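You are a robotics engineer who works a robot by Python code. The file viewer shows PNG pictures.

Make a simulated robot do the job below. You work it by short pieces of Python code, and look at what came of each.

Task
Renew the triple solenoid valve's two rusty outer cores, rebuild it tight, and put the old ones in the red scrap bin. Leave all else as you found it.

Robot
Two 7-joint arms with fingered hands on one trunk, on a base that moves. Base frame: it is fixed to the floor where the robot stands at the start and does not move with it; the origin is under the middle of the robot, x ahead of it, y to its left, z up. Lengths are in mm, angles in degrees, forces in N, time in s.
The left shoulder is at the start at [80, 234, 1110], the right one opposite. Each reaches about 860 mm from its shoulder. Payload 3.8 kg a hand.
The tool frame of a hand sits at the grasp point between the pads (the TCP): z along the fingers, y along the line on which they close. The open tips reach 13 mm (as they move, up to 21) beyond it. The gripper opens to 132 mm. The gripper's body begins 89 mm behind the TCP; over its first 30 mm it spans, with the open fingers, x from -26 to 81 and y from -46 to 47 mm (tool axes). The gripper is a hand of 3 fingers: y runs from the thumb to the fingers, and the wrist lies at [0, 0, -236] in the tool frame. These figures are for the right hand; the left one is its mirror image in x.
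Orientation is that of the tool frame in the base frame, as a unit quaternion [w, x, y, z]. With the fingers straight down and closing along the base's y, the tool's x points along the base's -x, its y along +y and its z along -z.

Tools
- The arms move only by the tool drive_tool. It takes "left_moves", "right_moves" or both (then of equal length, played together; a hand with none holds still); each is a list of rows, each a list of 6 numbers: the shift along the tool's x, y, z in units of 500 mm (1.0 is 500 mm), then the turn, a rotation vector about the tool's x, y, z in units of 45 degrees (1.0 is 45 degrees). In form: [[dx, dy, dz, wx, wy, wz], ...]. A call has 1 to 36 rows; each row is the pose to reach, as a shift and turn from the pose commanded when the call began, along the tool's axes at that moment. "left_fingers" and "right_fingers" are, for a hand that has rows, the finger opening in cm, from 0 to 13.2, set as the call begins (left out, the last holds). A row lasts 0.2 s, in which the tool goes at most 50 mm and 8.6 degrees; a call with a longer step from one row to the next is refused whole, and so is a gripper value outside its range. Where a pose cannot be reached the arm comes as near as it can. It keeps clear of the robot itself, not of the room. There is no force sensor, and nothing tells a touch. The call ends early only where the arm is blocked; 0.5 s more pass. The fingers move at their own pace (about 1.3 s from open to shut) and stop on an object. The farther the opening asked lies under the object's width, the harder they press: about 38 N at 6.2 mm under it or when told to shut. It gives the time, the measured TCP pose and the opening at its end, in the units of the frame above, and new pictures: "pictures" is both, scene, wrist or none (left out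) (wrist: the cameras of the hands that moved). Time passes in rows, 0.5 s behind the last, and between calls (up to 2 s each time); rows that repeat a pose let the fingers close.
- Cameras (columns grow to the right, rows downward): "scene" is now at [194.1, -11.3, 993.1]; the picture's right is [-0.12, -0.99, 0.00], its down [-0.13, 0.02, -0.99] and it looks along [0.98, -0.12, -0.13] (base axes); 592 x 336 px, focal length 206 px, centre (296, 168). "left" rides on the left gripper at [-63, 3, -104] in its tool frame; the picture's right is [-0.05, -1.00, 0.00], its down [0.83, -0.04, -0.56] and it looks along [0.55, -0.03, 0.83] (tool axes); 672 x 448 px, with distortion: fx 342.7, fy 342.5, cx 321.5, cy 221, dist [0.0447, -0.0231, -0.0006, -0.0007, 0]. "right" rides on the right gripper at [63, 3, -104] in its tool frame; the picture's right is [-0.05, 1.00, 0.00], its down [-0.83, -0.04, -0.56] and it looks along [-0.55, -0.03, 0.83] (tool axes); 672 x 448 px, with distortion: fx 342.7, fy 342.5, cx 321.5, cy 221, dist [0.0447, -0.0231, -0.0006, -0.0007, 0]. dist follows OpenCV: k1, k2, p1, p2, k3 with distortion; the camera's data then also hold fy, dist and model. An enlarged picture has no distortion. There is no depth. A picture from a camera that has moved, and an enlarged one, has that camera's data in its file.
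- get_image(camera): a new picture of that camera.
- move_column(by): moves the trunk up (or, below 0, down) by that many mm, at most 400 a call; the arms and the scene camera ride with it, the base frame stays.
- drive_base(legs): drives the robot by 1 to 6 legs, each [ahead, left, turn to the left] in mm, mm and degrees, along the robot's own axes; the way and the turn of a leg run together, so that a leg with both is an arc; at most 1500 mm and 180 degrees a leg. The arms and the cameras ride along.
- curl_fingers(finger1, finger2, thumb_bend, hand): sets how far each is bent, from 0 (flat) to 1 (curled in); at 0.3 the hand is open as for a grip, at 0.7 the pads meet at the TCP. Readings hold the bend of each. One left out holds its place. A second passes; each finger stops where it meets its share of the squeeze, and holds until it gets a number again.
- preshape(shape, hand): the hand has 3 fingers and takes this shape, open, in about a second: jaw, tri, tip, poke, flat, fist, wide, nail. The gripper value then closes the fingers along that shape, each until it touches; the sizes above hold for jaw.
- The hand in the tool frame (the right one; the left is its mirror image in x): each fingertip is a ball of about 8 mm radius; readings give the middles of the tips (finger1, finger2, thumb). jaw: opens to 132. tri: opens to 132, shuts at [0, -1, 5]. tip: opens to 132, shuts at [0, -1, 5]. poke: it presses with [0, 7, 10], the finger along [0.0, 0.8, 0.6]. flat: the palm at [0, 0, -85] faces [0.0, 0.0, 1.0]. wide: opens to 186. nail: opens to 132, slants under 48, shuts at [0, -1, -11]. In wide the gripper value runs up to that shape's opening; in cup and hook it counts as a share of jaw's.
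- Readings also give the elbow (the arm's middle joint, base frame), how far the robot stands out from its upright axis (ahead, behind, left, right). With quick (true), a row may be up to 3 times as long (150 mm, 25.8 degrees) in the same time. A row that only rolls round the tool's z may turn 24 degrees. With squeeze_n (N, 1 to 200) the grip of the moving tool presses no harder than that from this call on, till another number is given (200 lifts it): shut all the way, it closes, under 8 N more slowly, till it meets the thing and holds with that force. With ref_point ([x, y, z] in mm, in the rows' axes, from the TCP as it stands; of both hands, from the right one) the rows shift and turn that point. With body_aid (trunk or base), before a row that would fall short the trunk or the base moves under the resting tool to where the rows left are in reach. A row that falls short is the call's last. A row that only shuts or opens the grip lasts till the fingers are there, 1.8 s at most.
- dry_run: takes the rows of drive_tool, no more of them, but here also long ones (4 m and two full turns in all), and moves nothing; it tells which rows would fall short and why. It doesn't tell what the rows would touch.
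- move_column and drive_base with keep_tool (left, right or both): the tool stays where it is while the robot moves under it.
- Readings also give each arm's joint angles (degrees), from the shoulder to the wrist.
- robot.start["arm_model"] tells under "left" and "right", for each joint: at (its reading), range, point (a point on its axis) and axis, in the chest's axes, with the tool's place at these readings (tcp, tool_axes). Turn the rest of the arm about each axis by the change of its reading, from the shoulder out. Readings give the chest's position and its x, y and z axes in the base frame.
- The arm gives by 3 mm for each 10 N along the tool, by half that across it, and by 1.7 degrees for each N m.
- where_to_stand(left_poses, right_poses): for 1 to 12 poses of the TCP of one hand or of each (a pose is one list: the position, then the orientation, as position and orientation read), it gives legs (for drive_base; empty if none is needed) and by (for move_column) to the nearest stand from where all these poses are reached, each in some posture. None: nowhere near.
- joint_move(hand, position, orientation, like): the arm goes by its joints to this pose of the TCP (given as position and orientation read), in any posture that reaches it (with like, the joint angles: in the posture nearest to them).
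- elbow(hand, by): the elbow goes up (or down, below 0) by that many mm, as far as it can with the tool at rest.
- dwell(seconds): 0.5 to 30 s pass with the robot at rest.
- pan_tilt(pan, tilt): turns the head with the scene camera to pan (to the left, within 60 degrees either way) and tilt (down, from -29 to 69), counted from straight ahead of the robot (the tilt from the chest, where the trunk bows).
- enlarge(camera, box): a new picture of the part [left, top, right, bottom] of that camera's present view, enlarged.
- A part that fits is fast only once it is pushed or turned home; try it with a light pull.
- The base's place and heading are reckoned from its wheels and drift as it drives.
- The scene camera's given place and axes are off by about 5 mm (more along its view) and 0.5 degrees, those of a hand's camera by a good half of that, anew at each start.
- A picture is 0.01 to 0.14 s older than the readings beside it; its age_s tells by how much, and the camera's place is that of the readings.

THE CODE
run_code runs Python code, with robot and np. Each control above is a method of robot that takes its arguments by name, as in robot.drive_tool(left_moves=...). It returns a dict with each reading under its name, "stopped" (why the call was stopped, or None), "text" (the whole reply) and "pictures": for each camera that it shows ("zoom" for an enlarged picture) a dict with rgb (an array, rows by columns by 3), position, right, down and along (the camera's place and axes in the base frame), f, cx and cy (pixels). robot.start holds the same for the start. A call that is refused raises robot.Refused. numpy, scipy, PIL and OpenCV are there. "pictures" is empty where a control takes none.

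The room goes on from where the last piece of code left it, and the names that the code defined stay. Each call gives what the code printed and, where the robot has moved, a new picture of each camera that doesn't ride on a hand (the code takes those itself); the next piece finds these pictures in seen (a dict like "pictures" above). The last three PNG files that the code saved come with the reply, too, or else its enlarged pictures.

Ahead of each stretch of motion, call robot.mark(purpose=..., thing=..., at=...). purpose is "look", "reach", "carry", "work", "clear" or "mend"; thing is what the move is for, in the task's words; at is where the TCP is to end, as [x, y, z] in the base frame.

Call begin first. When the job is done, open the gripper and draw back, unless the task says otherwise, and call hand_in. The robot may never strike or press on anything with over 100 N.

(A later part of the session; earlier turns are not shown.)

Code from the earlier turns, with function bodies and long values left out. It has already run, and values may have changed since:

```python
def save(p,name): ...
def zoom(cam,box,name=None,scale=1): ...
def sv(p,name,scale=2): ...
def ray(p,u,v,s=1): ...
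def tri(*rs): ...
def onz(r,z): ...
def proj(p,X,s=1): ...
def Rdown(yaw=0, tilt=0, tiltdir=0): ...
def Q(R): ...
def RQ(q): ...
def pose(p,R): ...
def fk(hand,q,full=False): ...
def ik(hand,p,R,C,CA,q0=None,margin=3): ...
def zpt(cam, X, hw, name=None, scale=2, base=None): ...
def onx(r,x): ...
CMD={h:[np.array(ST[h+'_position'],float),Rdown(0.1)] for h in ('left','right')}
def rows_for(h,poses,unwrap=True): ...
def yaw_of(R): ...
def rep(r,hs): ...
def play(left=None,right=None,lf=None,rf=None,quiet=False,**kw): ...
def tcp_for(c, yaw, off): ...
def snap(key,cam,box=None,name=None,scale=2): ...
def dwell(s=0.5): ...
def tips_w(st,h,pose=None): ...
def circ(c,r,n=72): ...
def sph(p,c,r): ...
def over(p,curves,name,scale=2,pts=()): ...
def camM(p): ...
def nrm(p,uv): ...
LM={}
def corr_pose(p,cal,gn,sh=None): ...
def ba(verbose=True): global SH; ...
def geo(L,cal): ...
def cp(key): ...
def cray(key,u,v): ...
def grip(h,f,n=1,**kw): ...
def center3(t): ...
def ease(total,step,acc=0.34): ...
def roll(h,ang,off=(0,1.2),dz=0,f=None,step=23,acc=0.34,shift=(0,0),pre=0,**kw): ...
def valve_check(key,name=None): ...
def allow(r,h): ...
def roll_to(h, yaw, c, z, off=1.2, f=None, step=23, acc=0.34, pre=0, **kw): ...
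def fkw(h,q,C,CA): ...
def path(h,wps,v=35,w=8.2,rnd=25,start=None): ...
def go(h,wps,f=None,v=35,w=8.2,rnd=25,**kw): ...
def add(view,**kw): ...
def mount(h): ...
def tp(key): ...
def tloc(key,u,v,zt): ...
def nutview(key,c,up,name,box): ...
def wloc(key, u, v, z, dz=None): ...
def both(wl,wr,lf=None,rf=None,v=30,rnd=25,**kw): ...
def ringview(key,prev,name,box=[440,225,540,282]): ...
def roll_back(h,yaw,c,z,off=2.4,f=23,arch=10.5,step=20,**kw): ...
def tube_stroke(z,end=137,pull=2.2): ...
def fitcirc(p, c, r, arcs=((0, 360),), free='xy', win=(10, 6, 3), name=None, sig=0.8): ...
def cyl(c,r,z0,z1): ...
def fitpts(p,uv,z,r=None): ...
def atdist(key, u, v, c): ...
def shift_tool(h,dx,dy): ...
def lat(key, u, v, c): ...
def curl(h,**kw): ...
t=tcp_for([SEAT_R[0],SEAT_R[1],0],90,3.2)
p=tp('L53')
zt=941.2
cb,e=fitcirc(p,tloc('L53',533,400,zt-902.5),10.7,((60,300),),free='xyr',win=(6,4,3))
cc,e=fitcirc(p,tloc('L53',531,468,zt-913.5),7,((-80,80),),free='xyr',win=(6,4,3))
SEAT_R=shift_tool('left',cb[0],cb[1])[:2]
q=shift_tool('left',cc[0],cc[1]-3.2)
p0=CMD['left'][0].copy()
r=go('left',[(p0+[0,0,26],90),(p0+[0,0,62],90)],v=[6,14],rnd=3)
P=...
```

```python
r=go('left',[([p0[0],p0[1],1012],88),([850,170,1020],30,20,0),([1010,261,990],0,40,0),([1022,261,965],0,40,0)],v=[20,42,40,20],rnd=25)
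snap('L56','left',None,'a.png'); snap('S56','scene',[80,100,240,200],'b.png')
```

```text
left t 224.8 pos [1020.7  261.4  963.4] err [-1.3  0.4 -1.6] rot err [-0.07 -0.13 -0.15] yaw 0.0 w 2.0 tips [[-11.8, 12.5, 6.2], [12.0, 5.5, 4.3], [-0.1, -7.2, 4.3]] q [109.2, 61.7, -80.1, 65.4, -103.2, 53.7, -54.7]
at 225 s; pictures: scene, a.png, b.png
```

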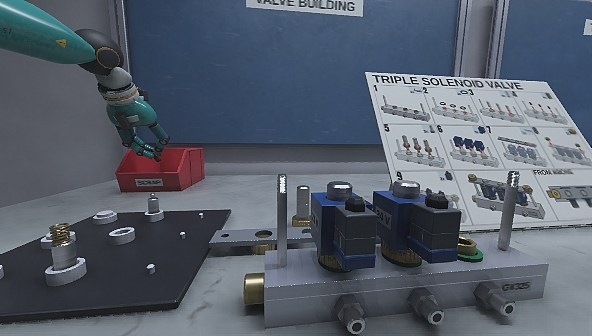

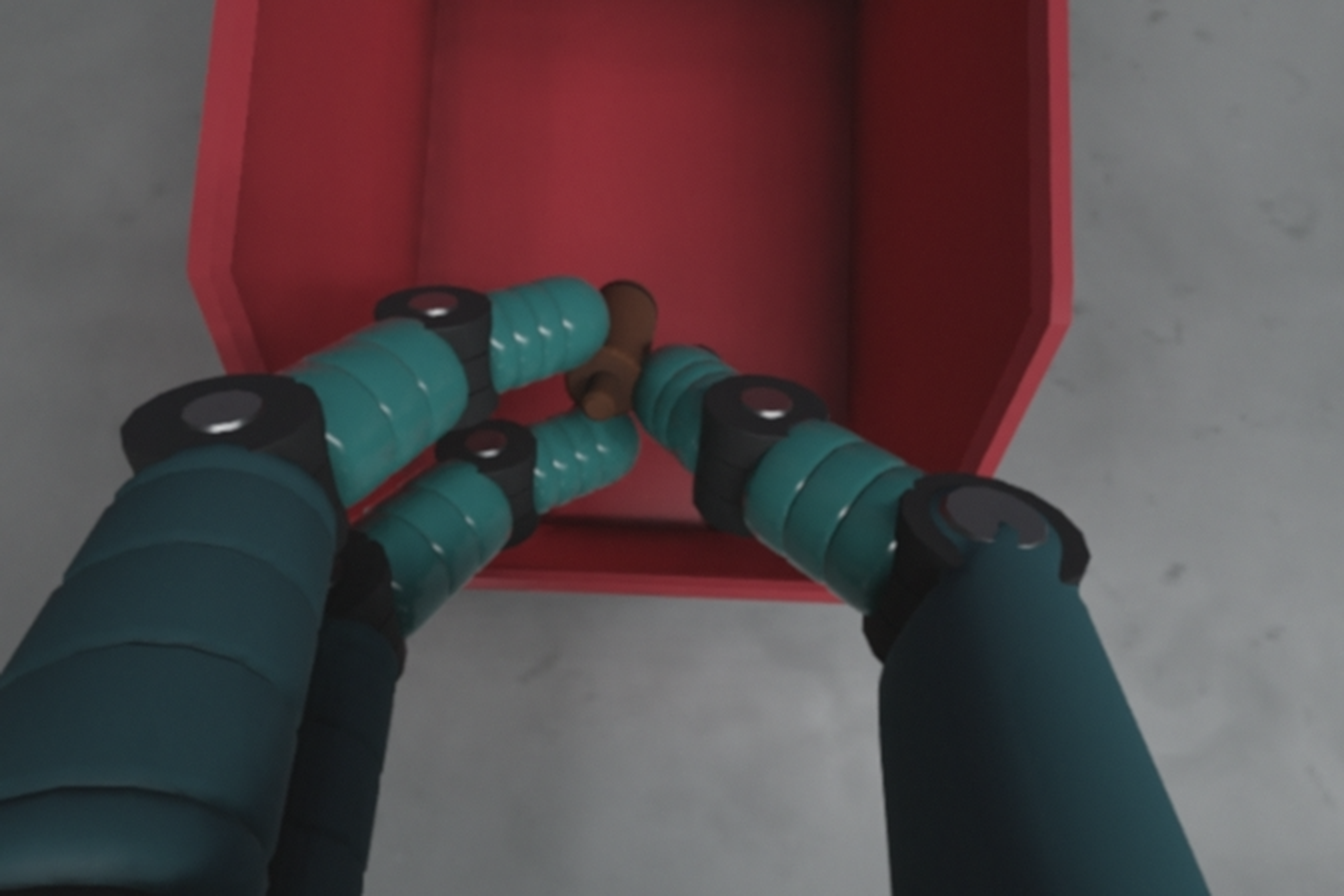

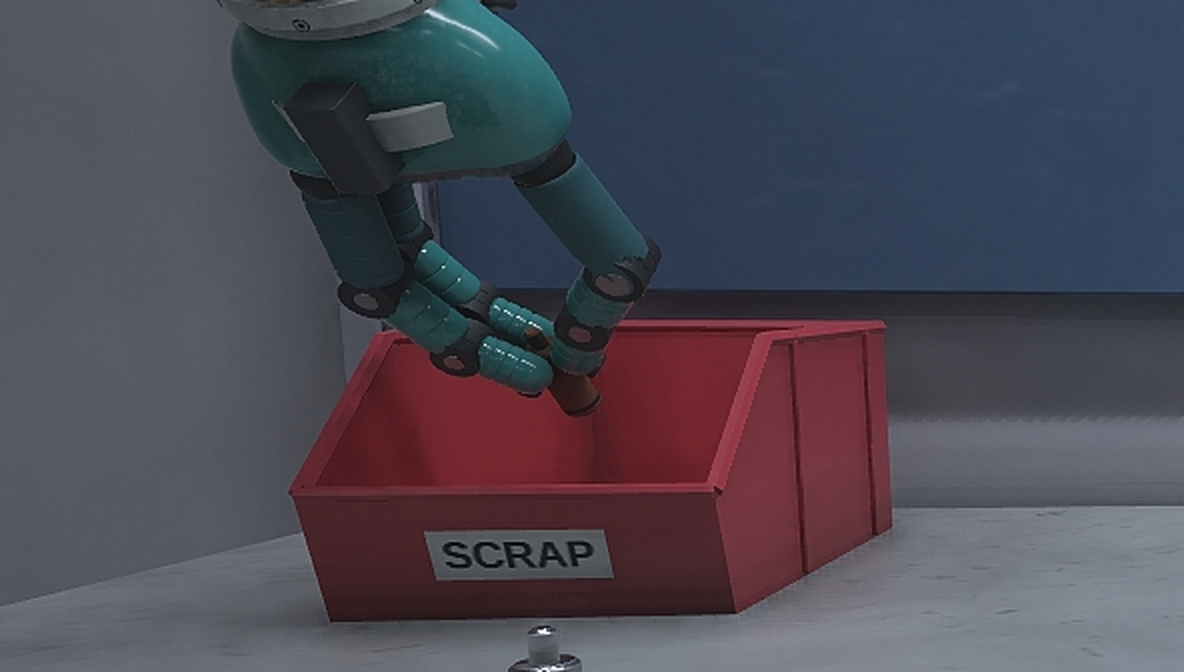

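```python
print('lip',onz(cray('L56',660,578),910),'floor edge',onz(cray('L56',640,522),864),onz(cray('L56',850,300),864),onz(cray('L56',420,250),864))
BIN=np.array([1056,259,899.])
r=go('left',[([1045,260,925],0,40,0),(BIN,0,40,0)],v=[20,12],rnd=10)
robot.mark(purpose='clear',thing='rusty right core',at=[1010,261,990])
r=grip('left',24,squeeze_n=200)
snap('L57','left',None,'a.png')
```

```text
lip [985.53 253.11 910.  ] floor edge [998.63 257.25 864.  ] [1073.18  192.06  864.  ] [1082.31  331.23  864.  ]
left t 226.5 pos [1056.4  261.3  898.2] err [ 0.4  2.3 -0.8] rot err [-0.07 -0.13 -0.15] yaw 0.0 w 2.1 tips [[-12.4, 11.8, 4.8], [12.8, 7.4, 4.2], [0.2, -8.7, 4.2]] q [104.1, 51.8, -79.6, 49.2, -101.6, 46.9, -62.2]
left t 227.8 pos [1056.4  261.3  898.2] err [ 0.4  2.3 -0.8] rot err [ 0.04 -0.13 -0.11] yaw 0.0 w 24.6 tips [[-11.5, 19.8, 4.9], [11.7, 20.3, 5.3], [0.6, -20.6, 3.9]] q [104.2, 51.8, -79.7, 49.3, -101.7, 46.9, -62.1]
at 228 s; pictures: scene, a.png
```

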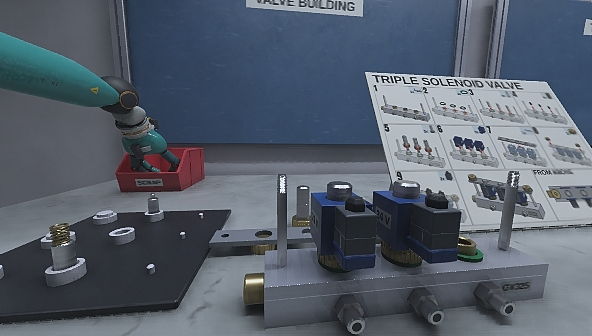

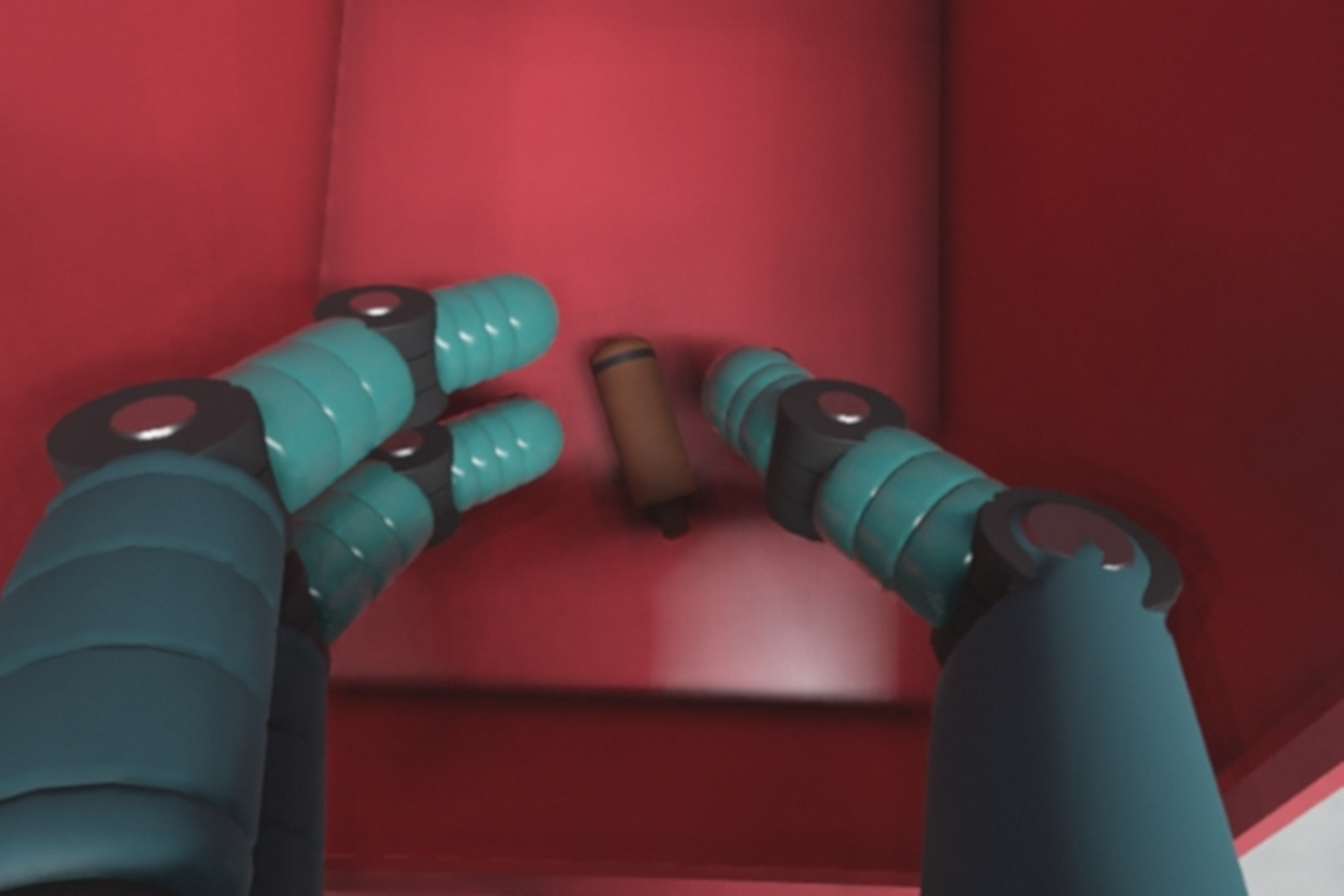

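```python
robot.mark(purpose='reach',thing='new core with spring',at=[639,140,904])
c1=LM['core1']; t=tcp_for([c1[0]+0.8,c1[1]-0.8,0],90,3.4)
r=go('left',[([1030,260,945],0,40,0),([975,255,1000],5,36,0),([t[0],t[1],990],88),([t[0],t[1],935],90)],v=[25,35,42,20],rnd=25)
snap('L58','left',[212,90,452,250],'a.png'); snap('S58','scene',[15,190,115,280],'b.png')
```

```text
left t 232.1 pos [638.7 140.4 933.3] err [-0.72  1.04 -1.7 ] rot err [ 0.08  0.08 -0.24] yaw 90.0 w 24.8 tips [[-11.5, 19.8, 4.9], [11.7, 20.3, 5.3], [0.6, -20.6, 3.9]] q [117.0, 75.2, -80.0, 126.8, -76.3, 84.2, 76.6]
at 232 s; pictures: scene, a.png, b.png
```

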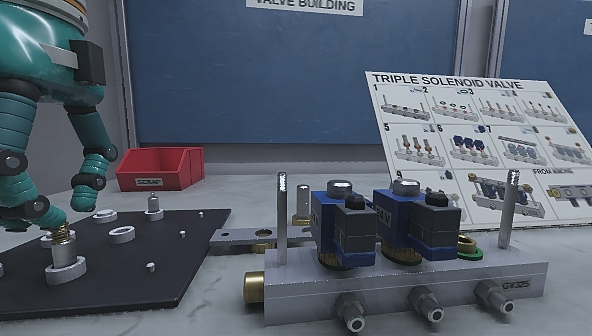

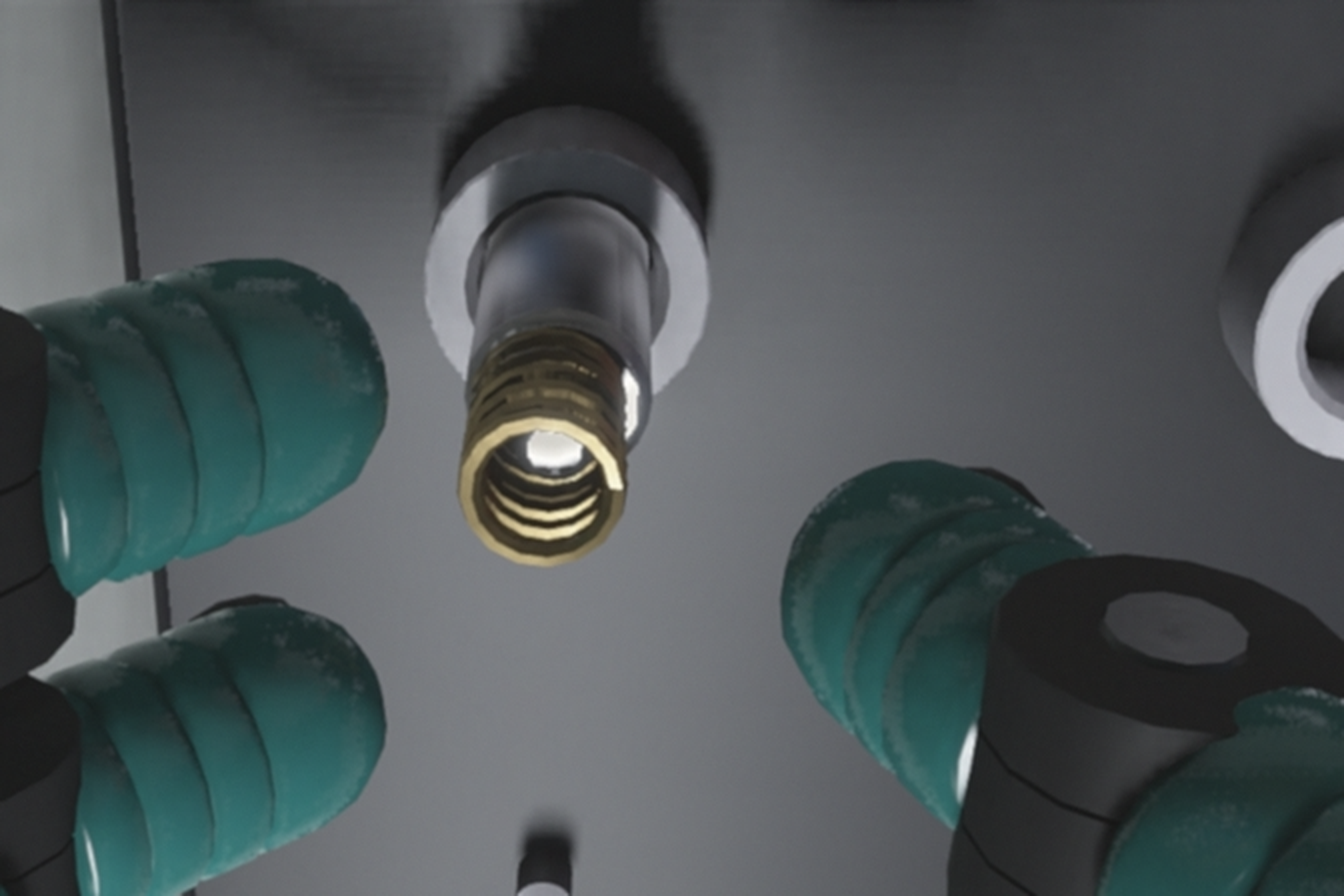

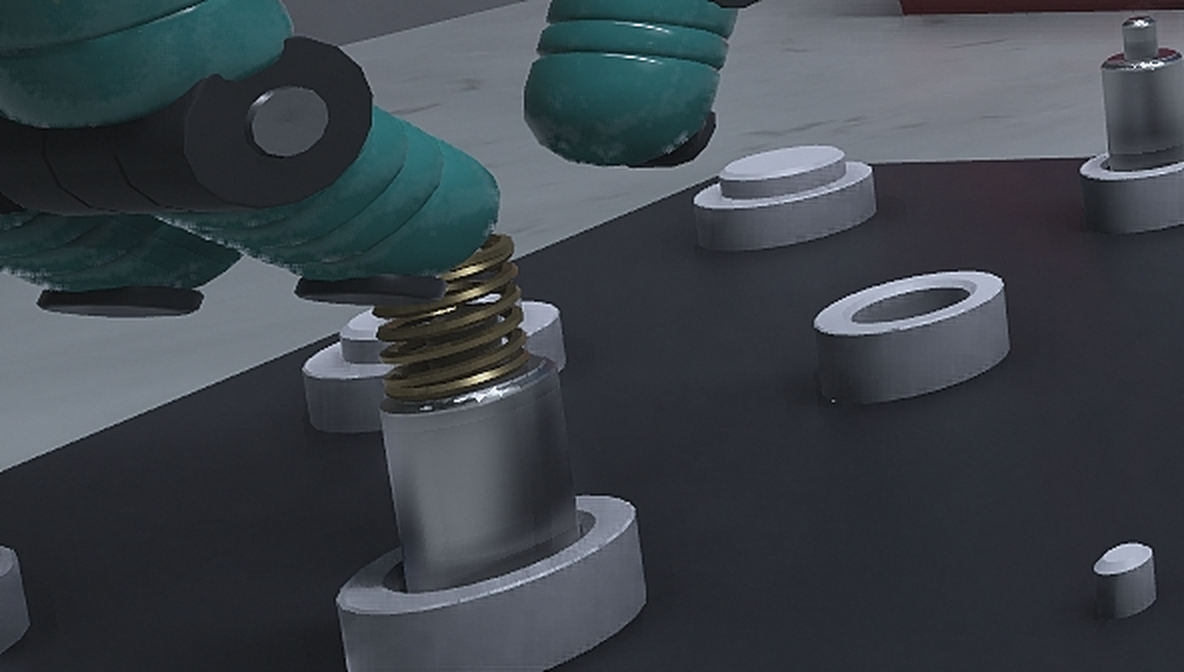

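```python
print('nail',atdist('S58',395,303,[621,128]),atdist('S58',130,316,[621,152]),'shoulder',atdist('S58',467,385,LM['core1'][:2]))
p=tp('L58'); zt=933.8
cb,e=fitcirc(p,tloc('L58',567,283,zt-880),12.1,((60,300),),free='xyr',win=(6,4,3)); print('cup',cb,e)
print('pin',tloc('L58',555,447,zt-910),'spring',tloc('L58',543,491,zt-916.5),'core sides',tloc('L58',651,410,zt-900),tloc('L58',468,385,zt-900))
```

```text
nail [618.88 130.21 918.34] [618.45 154.33 918.23] shoulder [635.32 140.05 901.21]
cup [-0.02  1.28 53.8  12.01] 0.22
pin [ 0.52  1.51 23.8 ] spring [ 0.82  2.16 17.3 ] core sides [ 1.74 -5.62 33.8 ] [ 0.47  8.38 33.8 ]
at 232 s; pictures: none, as the robot has not moved
```

```python
q=shift_tool('left',-0.1,1.45-3.3)
r=go('left',[([q[0],q[1],920],90),([q[0],q[1],905.5],90)],v=[10,7],rnd=3,squeeze_n=10)
snap('L59','left',[212,90,452,250],'a.png'); snap('S59','scene',[15,190,115,280],'b.png')
```

```text
left t 233.3 pos [642.1 140.1 904.9] err [ 0.83  0.64 -0.6 ] rot err [ 0.08  0.08 -0.24] yaw 90.0 w 24.8 tips [[-11.5, 19.8, 4.9], [11.7, 20.3, 5.3], [0.6, -20.6, 3.9]] q [114.3, 73.9, -82.7, 126.8, -80.5, 81.1, 76.9]
at 233 s; pictures: scene, a.png, b.png
```

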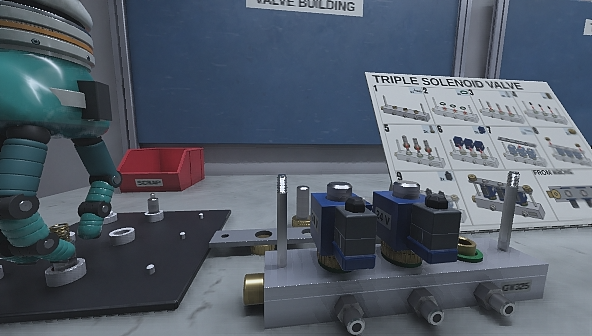

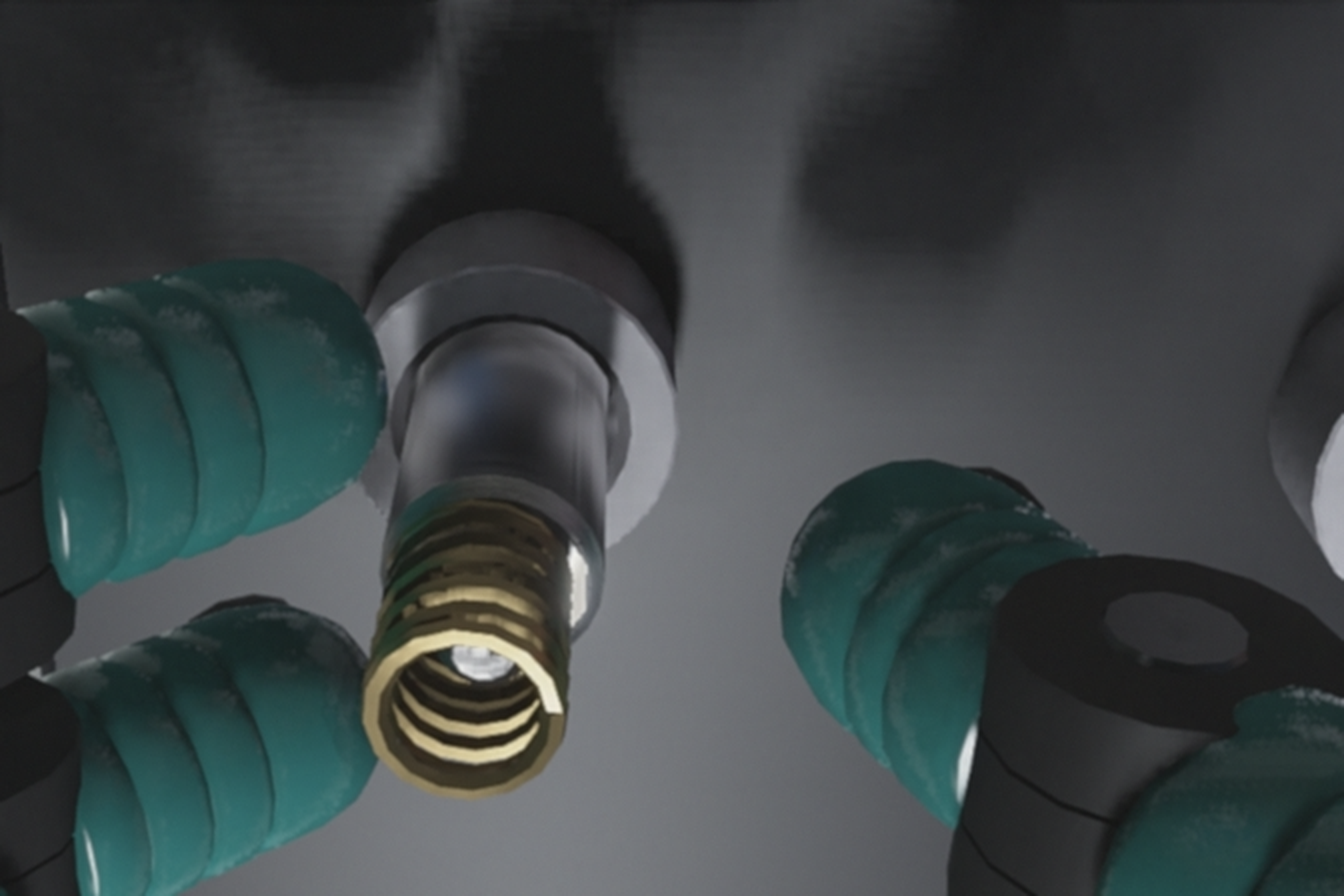

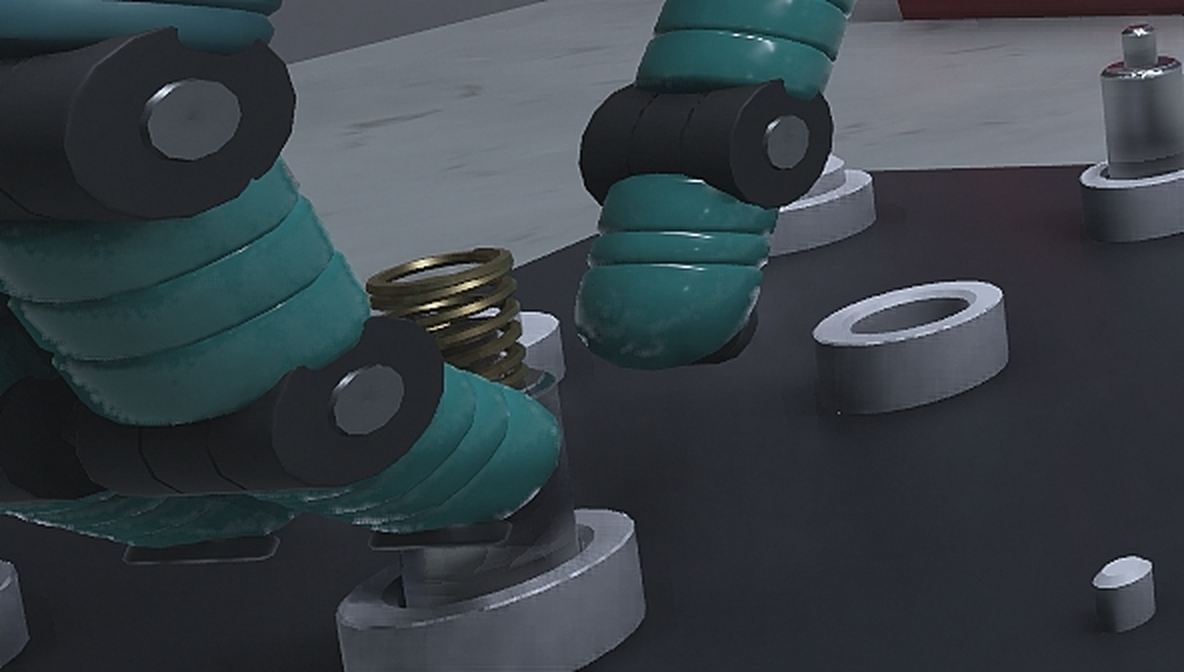

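```python
zn=atdist('S59',450,547,[623.5,128]); print('nail',zn); zt=zn[2]+14.3
print('pin',tloc('L59',483,657,zt-910),'core sides',tloc('L59',605,575,zt-900),tloc('L59',385,565,zt-900))
cb,e=fitcirc(tp('L59'),tloc('L59',513,418,zt-880),12.0,((150,300),),free='xy',win=(6,4,3)); print('cup',cb,e)
```

```text
nail [621.08 130.54 890.76]
pin [ 0.8   5.03 -4.94] core sides [ 0.4  -2.16  5.06] [ 0.45 11.82  5.06]
cup [-0.38  4.77 25.06 12.  ] 0.25
at 233 s; pictures: none, as the robot has not moved
```

```python
q=shift_tool('left',0,1.0)
r=play(left=[(q-[0,0,1.8],CMD['left'][1])])
robot.mark(purpose='work',thing='new core with spring',at=[640,140,904])
curl('left',finger1=0.68,finger2=0.68,thumb_bend=0.72)
r=dwell(0.5); print(r['left_bend'],r['left_fingertips'],center3(r['left_fingertips']))
snap('L60','left',[212,90,452,250],'a.png'); snap('S60','scene',[15,190,115,280],'b.png')
```

```text
left t 233.8 pos [640.9 142.4 902.9] err [ 0.63  2.94 -0.8 ] rot err [ 0.08  0.08 -0.24] yaw 90.0 w 24.8 tips [[-11.5, 19.8, 4.9], [11.7, 20.3, 5.3], [0.6, -20.6, 3.9]] q [114.1, 74.1, -82.8, 127.1, -80.8, 80.9, 77.0]
235.1 [0.68, 0.66, 0.7] [[-11.9, 11.8, 6.6], [12.2, 14.2, 6.4], [-0.3, -6.0, 3.2]] None
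[0.68, 0.66, 0.7] [[-12.1, 10.7, 5.2], [12.2, 14.2, 6.4], [0.0, -5.7, 3.6]] (array([0.76, 7.52]), np.float64(13.24587050074151))
at 236 s; pictures: scene, a.png, b.png
```

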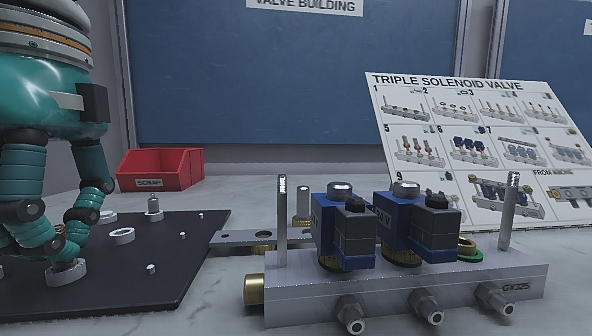

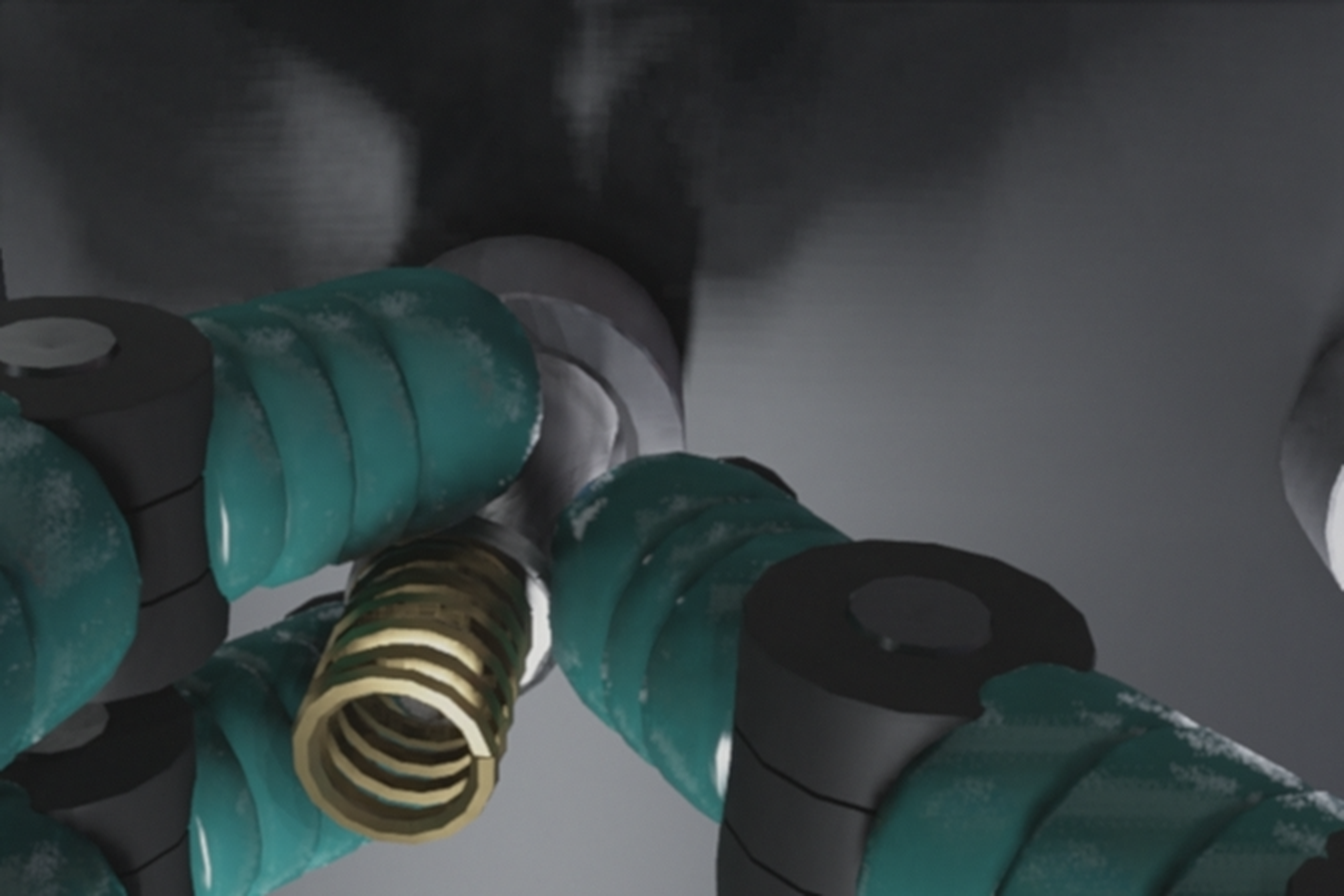

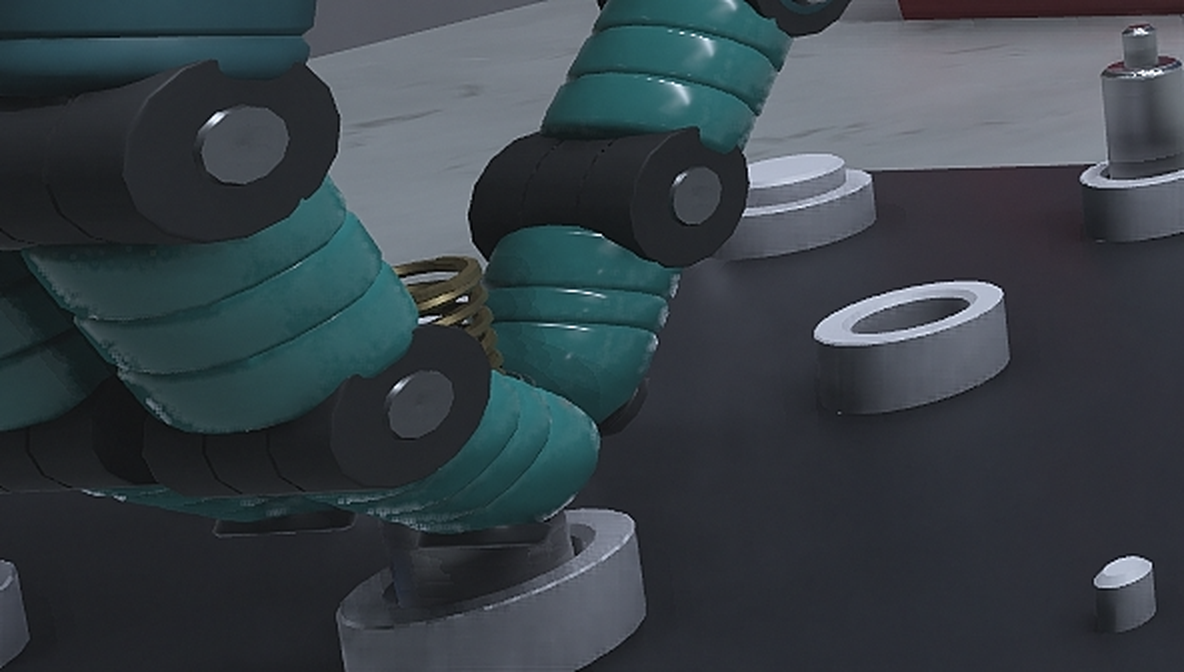

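```python
robot.mark(purpose='mend',thing='new core with spring',at=[644,140,904])
zt=903.3
print('top R edge',tloc('L60',551,625,zt-900),'rim R edge',tloc('L60',617,425,zt-880.5),'spring',tloc('L60',397,760,zt-916.5))
q=shift_tool('left',0,-4.0)
r=go('left',[(q,90)],v=2.0); print(center3(r['left_fingertips']))
snap('L61','left',[212,90,452,250],'a.png'); snap('S61','scene',[15,190,115,280],'b.png')
```

```text
top R edge [3.23 1.13 3.3 ] rim R edge [-1.89 -2.8  22.8 ] spring [  2.79   9.36 -13.2 ]
left t 236.7 pos [644.4 144.  903.1] err [ 0.13  4.54 -0.6 ] rot err [ 0.08  0.24 -0.24] yaw 90.0 w 5.7 tips [[-12.1, 10.7, 5.2], [12.2, 14.2, 6.4], [0.0, -5.7, 3.6]] q [114.0, 74.0, -82.7, 126.3, -80.7, 81.0, 76.3]
(array([0.76, 7.52]), np.float64(13.24587050074151))
at 237 s; pictures: scene, a.png, b.png
```

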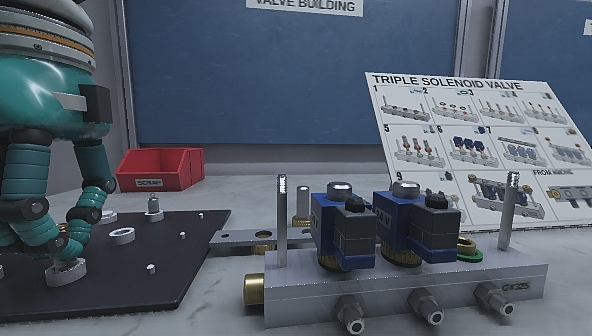

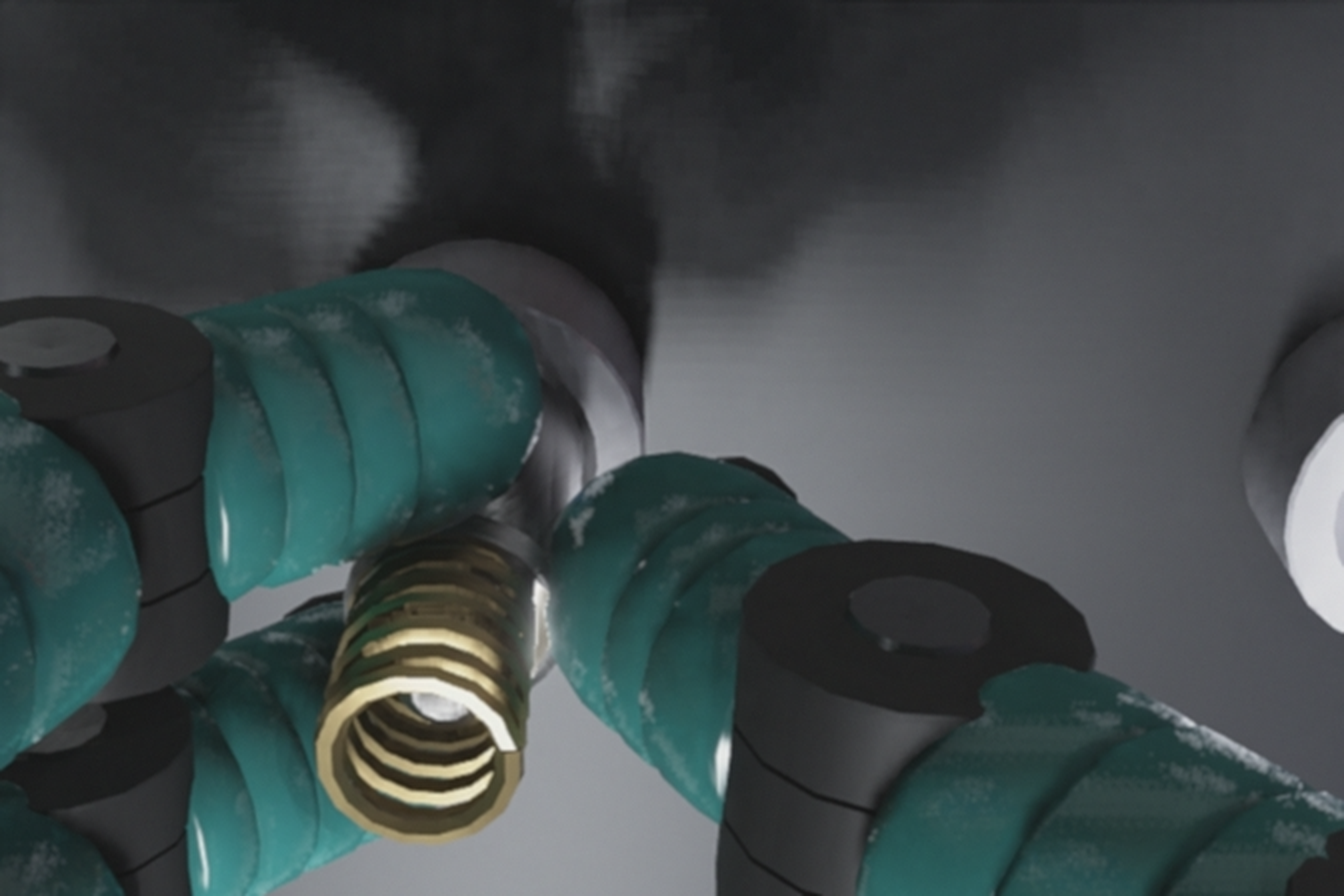

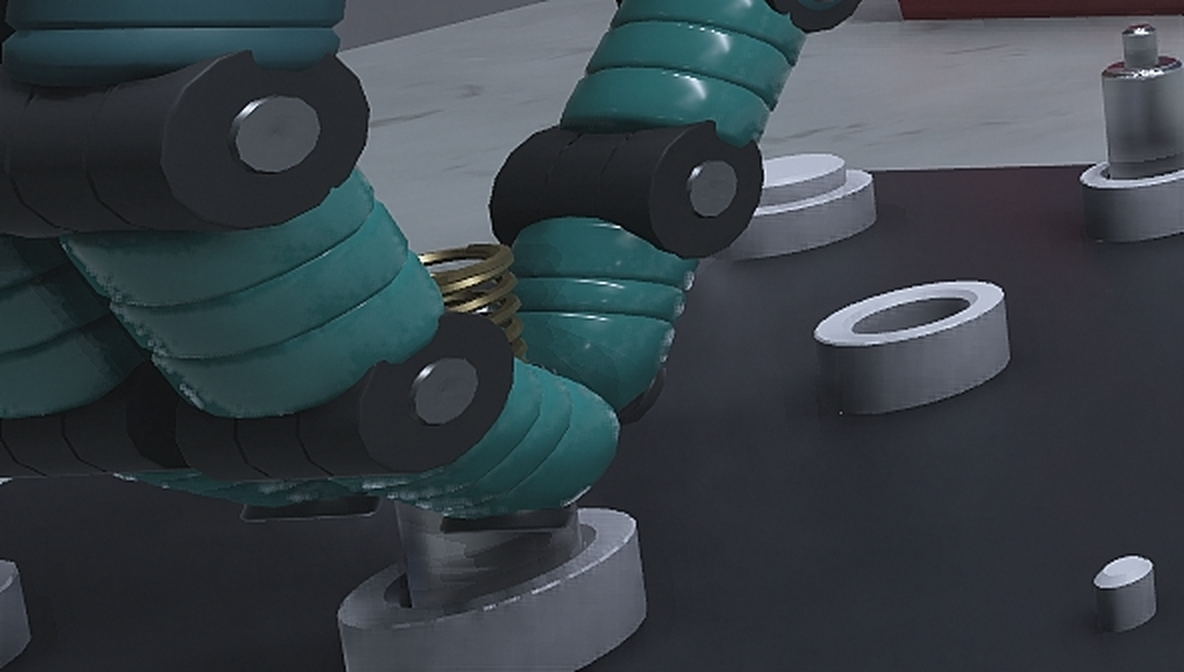

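```python
robot.mark(purpose='carry',thing='new core with spring',at=[606,-214,917])
p0=CMD['left'][0].copy()
r=go('left',[(p0+[0,0,16],90),(p0+[0,0,42],90)],v=[6,12],rnd=3); print(center3(r['left_fingertips']))
snap('L62','left',[212,70,452,230],'a.png'); snap('S62','scene',[10,170,120,280],'b.png')
```

```text
left t 238.3 pos [644.8 143.8 945. ] err [ 0.53  4.34 -0.7 ] rot err [ 0.08  0.08 -0.24] yaw 90.0 w 5.6 tips [[-12.1, 10.7, 5.2], [12.2, 14.2, 6.4], [0.0, -5.7, 3.6]] q [117.8, 75.2, -79.3, 125.1, -75.0, 85.4, 75.2]
(array([0.76, 7.52]), np.float64(13.24587050074151))
at 238 s; pictures: scene, a.png, b.png
```

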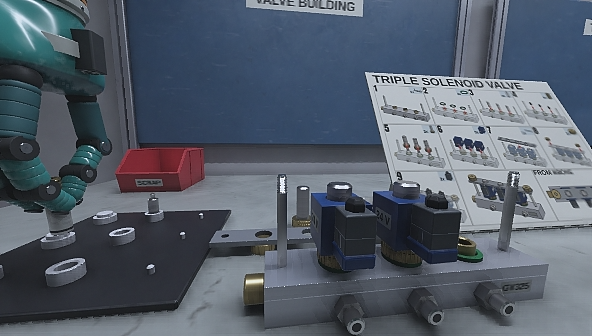

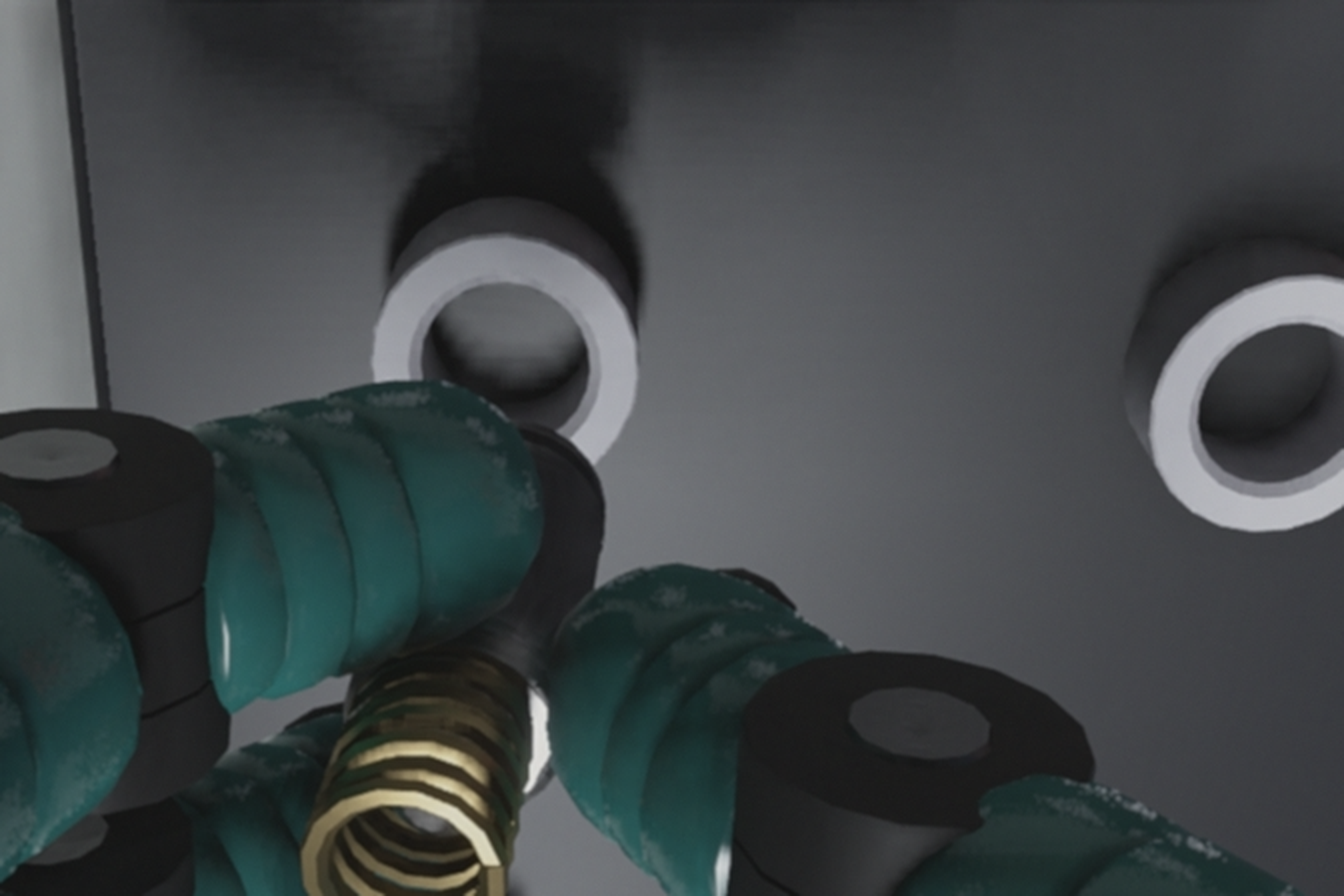

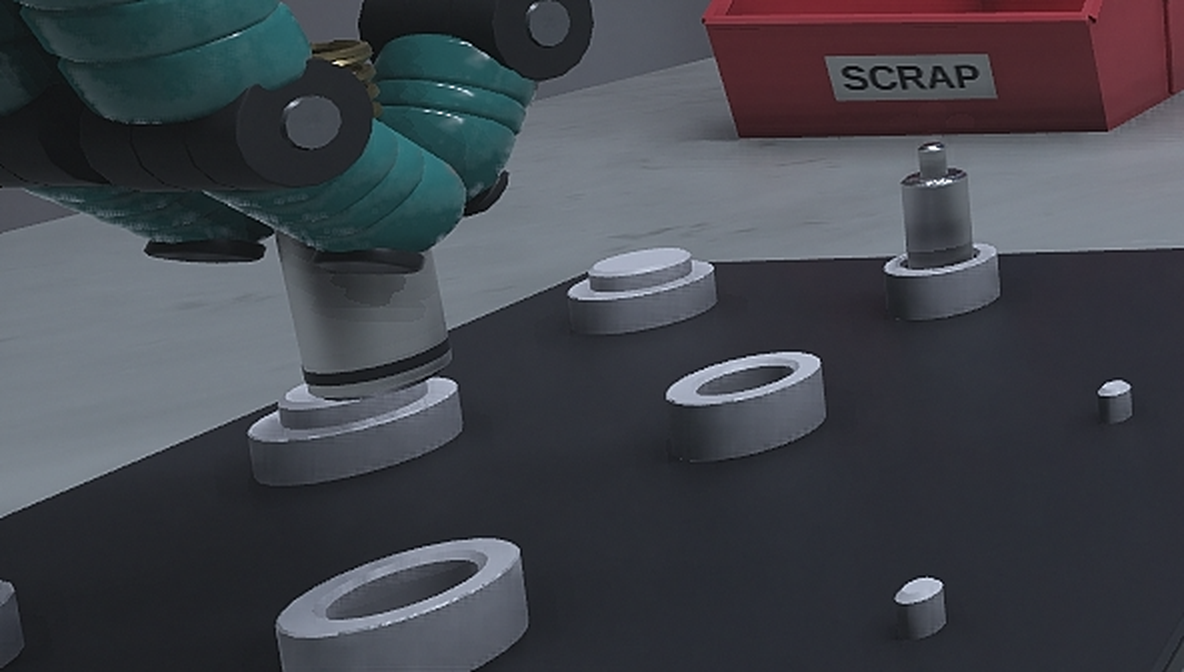

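```python
c=LM['core1'][:2]
for n,uv in dict(botL=(303,378),botR=(451,352),upL=(277,240),upR=(432,255),front=(365,398),nail=(385,273),cupL=(276,628),cupR=(521,548)).items(): print(n,lat('S62',*uv,c if n!='nail' else np.array([633,131.])))
p=tp('L62')
print('bot',fitpts(p,[(530,425),(570,443),(596,478),(605,515)],34.5,7.0),'top R',tloc('L62',551,735,3.3),'top L',tloc('L62',345,715,3.3),'pin',tloc('L62',427,812,-6.7))
for zt in (944.3,945.3): print(fitcirc(p,tloc('L62',505,362,zt-880),12.0,((100,330),),free='xy',win=(6,4,3)))
```

```text
botL (6.12, 914.15, array([-0.69,  0.73]))
botR (-7.9, 913.33, array([-0.69,  0.73]))
upL (6.51, 934.17, array([-0.69,  0.73]))
upR (-7.36, 928.35, array([-0.69,  0.73]))
front (0.87, 909.29, array([-0.69,  0.73]))
nail (2.55, 928.83, array([-0.67,  0.74]))
cupL (11.82, 879.56, array([-0.69,  0.73]))
cupR (-12.27, 880.31, array([-0.69,  0.73]))
bot [1.7  4.96] top R [3.11 1.12 3.3 ] top L [ 2.38 14.18  3.3 ] pin [ 2.91  8.19 -6.7 ]
(array([ 1.55,  7.07, 64.3 , 12.  ]), 0.33)
(array([ 1.85,  7.06, 65.3 , 12.  ]), 0.3)
at 238 s; pictures: none, as the robot has not moved
```

```python
TL,TD=5.4,-155
Rc=Rdown(90,TL,TD); bt=np.array([1.2,4.9,34.]); print(Rc.apply([-0.04,-0.087,1]))
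t=np.array([599.3,-214.8,912.0])-Rc.apply(bt); print(t)
p0=CMD['left'][0].copy()
r=go('left',[([p0[0],p0[1],1018],90),([t[0],t[1],1018],90,TL,TD),([t[0],t[1],t[2]+15],90,TL,TD),(t,90,TL,TD)],v=[22,34,20,8],rnd=22); print(center3(r['left_fingertips']))
snap('L63','left',[212,70,452,230],'a.png'); snap('S63','scene',[430,200,530,270],'b.png')
```

```text
[ 0.  0. -1.]
[ 607.08 -212.26  945.38]
left t 242.6 pos [ 606.5 -210.4  946.7] err [-0.58  1.86  1.32] rot err [-0.08 -0.12 -0.24] yaw 89.9 w 5.6 tips [[-12.1, 10.7, 5.2], [12.2, 14.2, 6.4], [0.0, -5.7, 3.6]] q [132.1, 14.8, -81.3, 80.4, -68.2, 82.2, 92.0]
(array([0.76, 7.52]), np.float64(13.24587050074151))
at 243 s; pictures: scene, a.png, b.png
```

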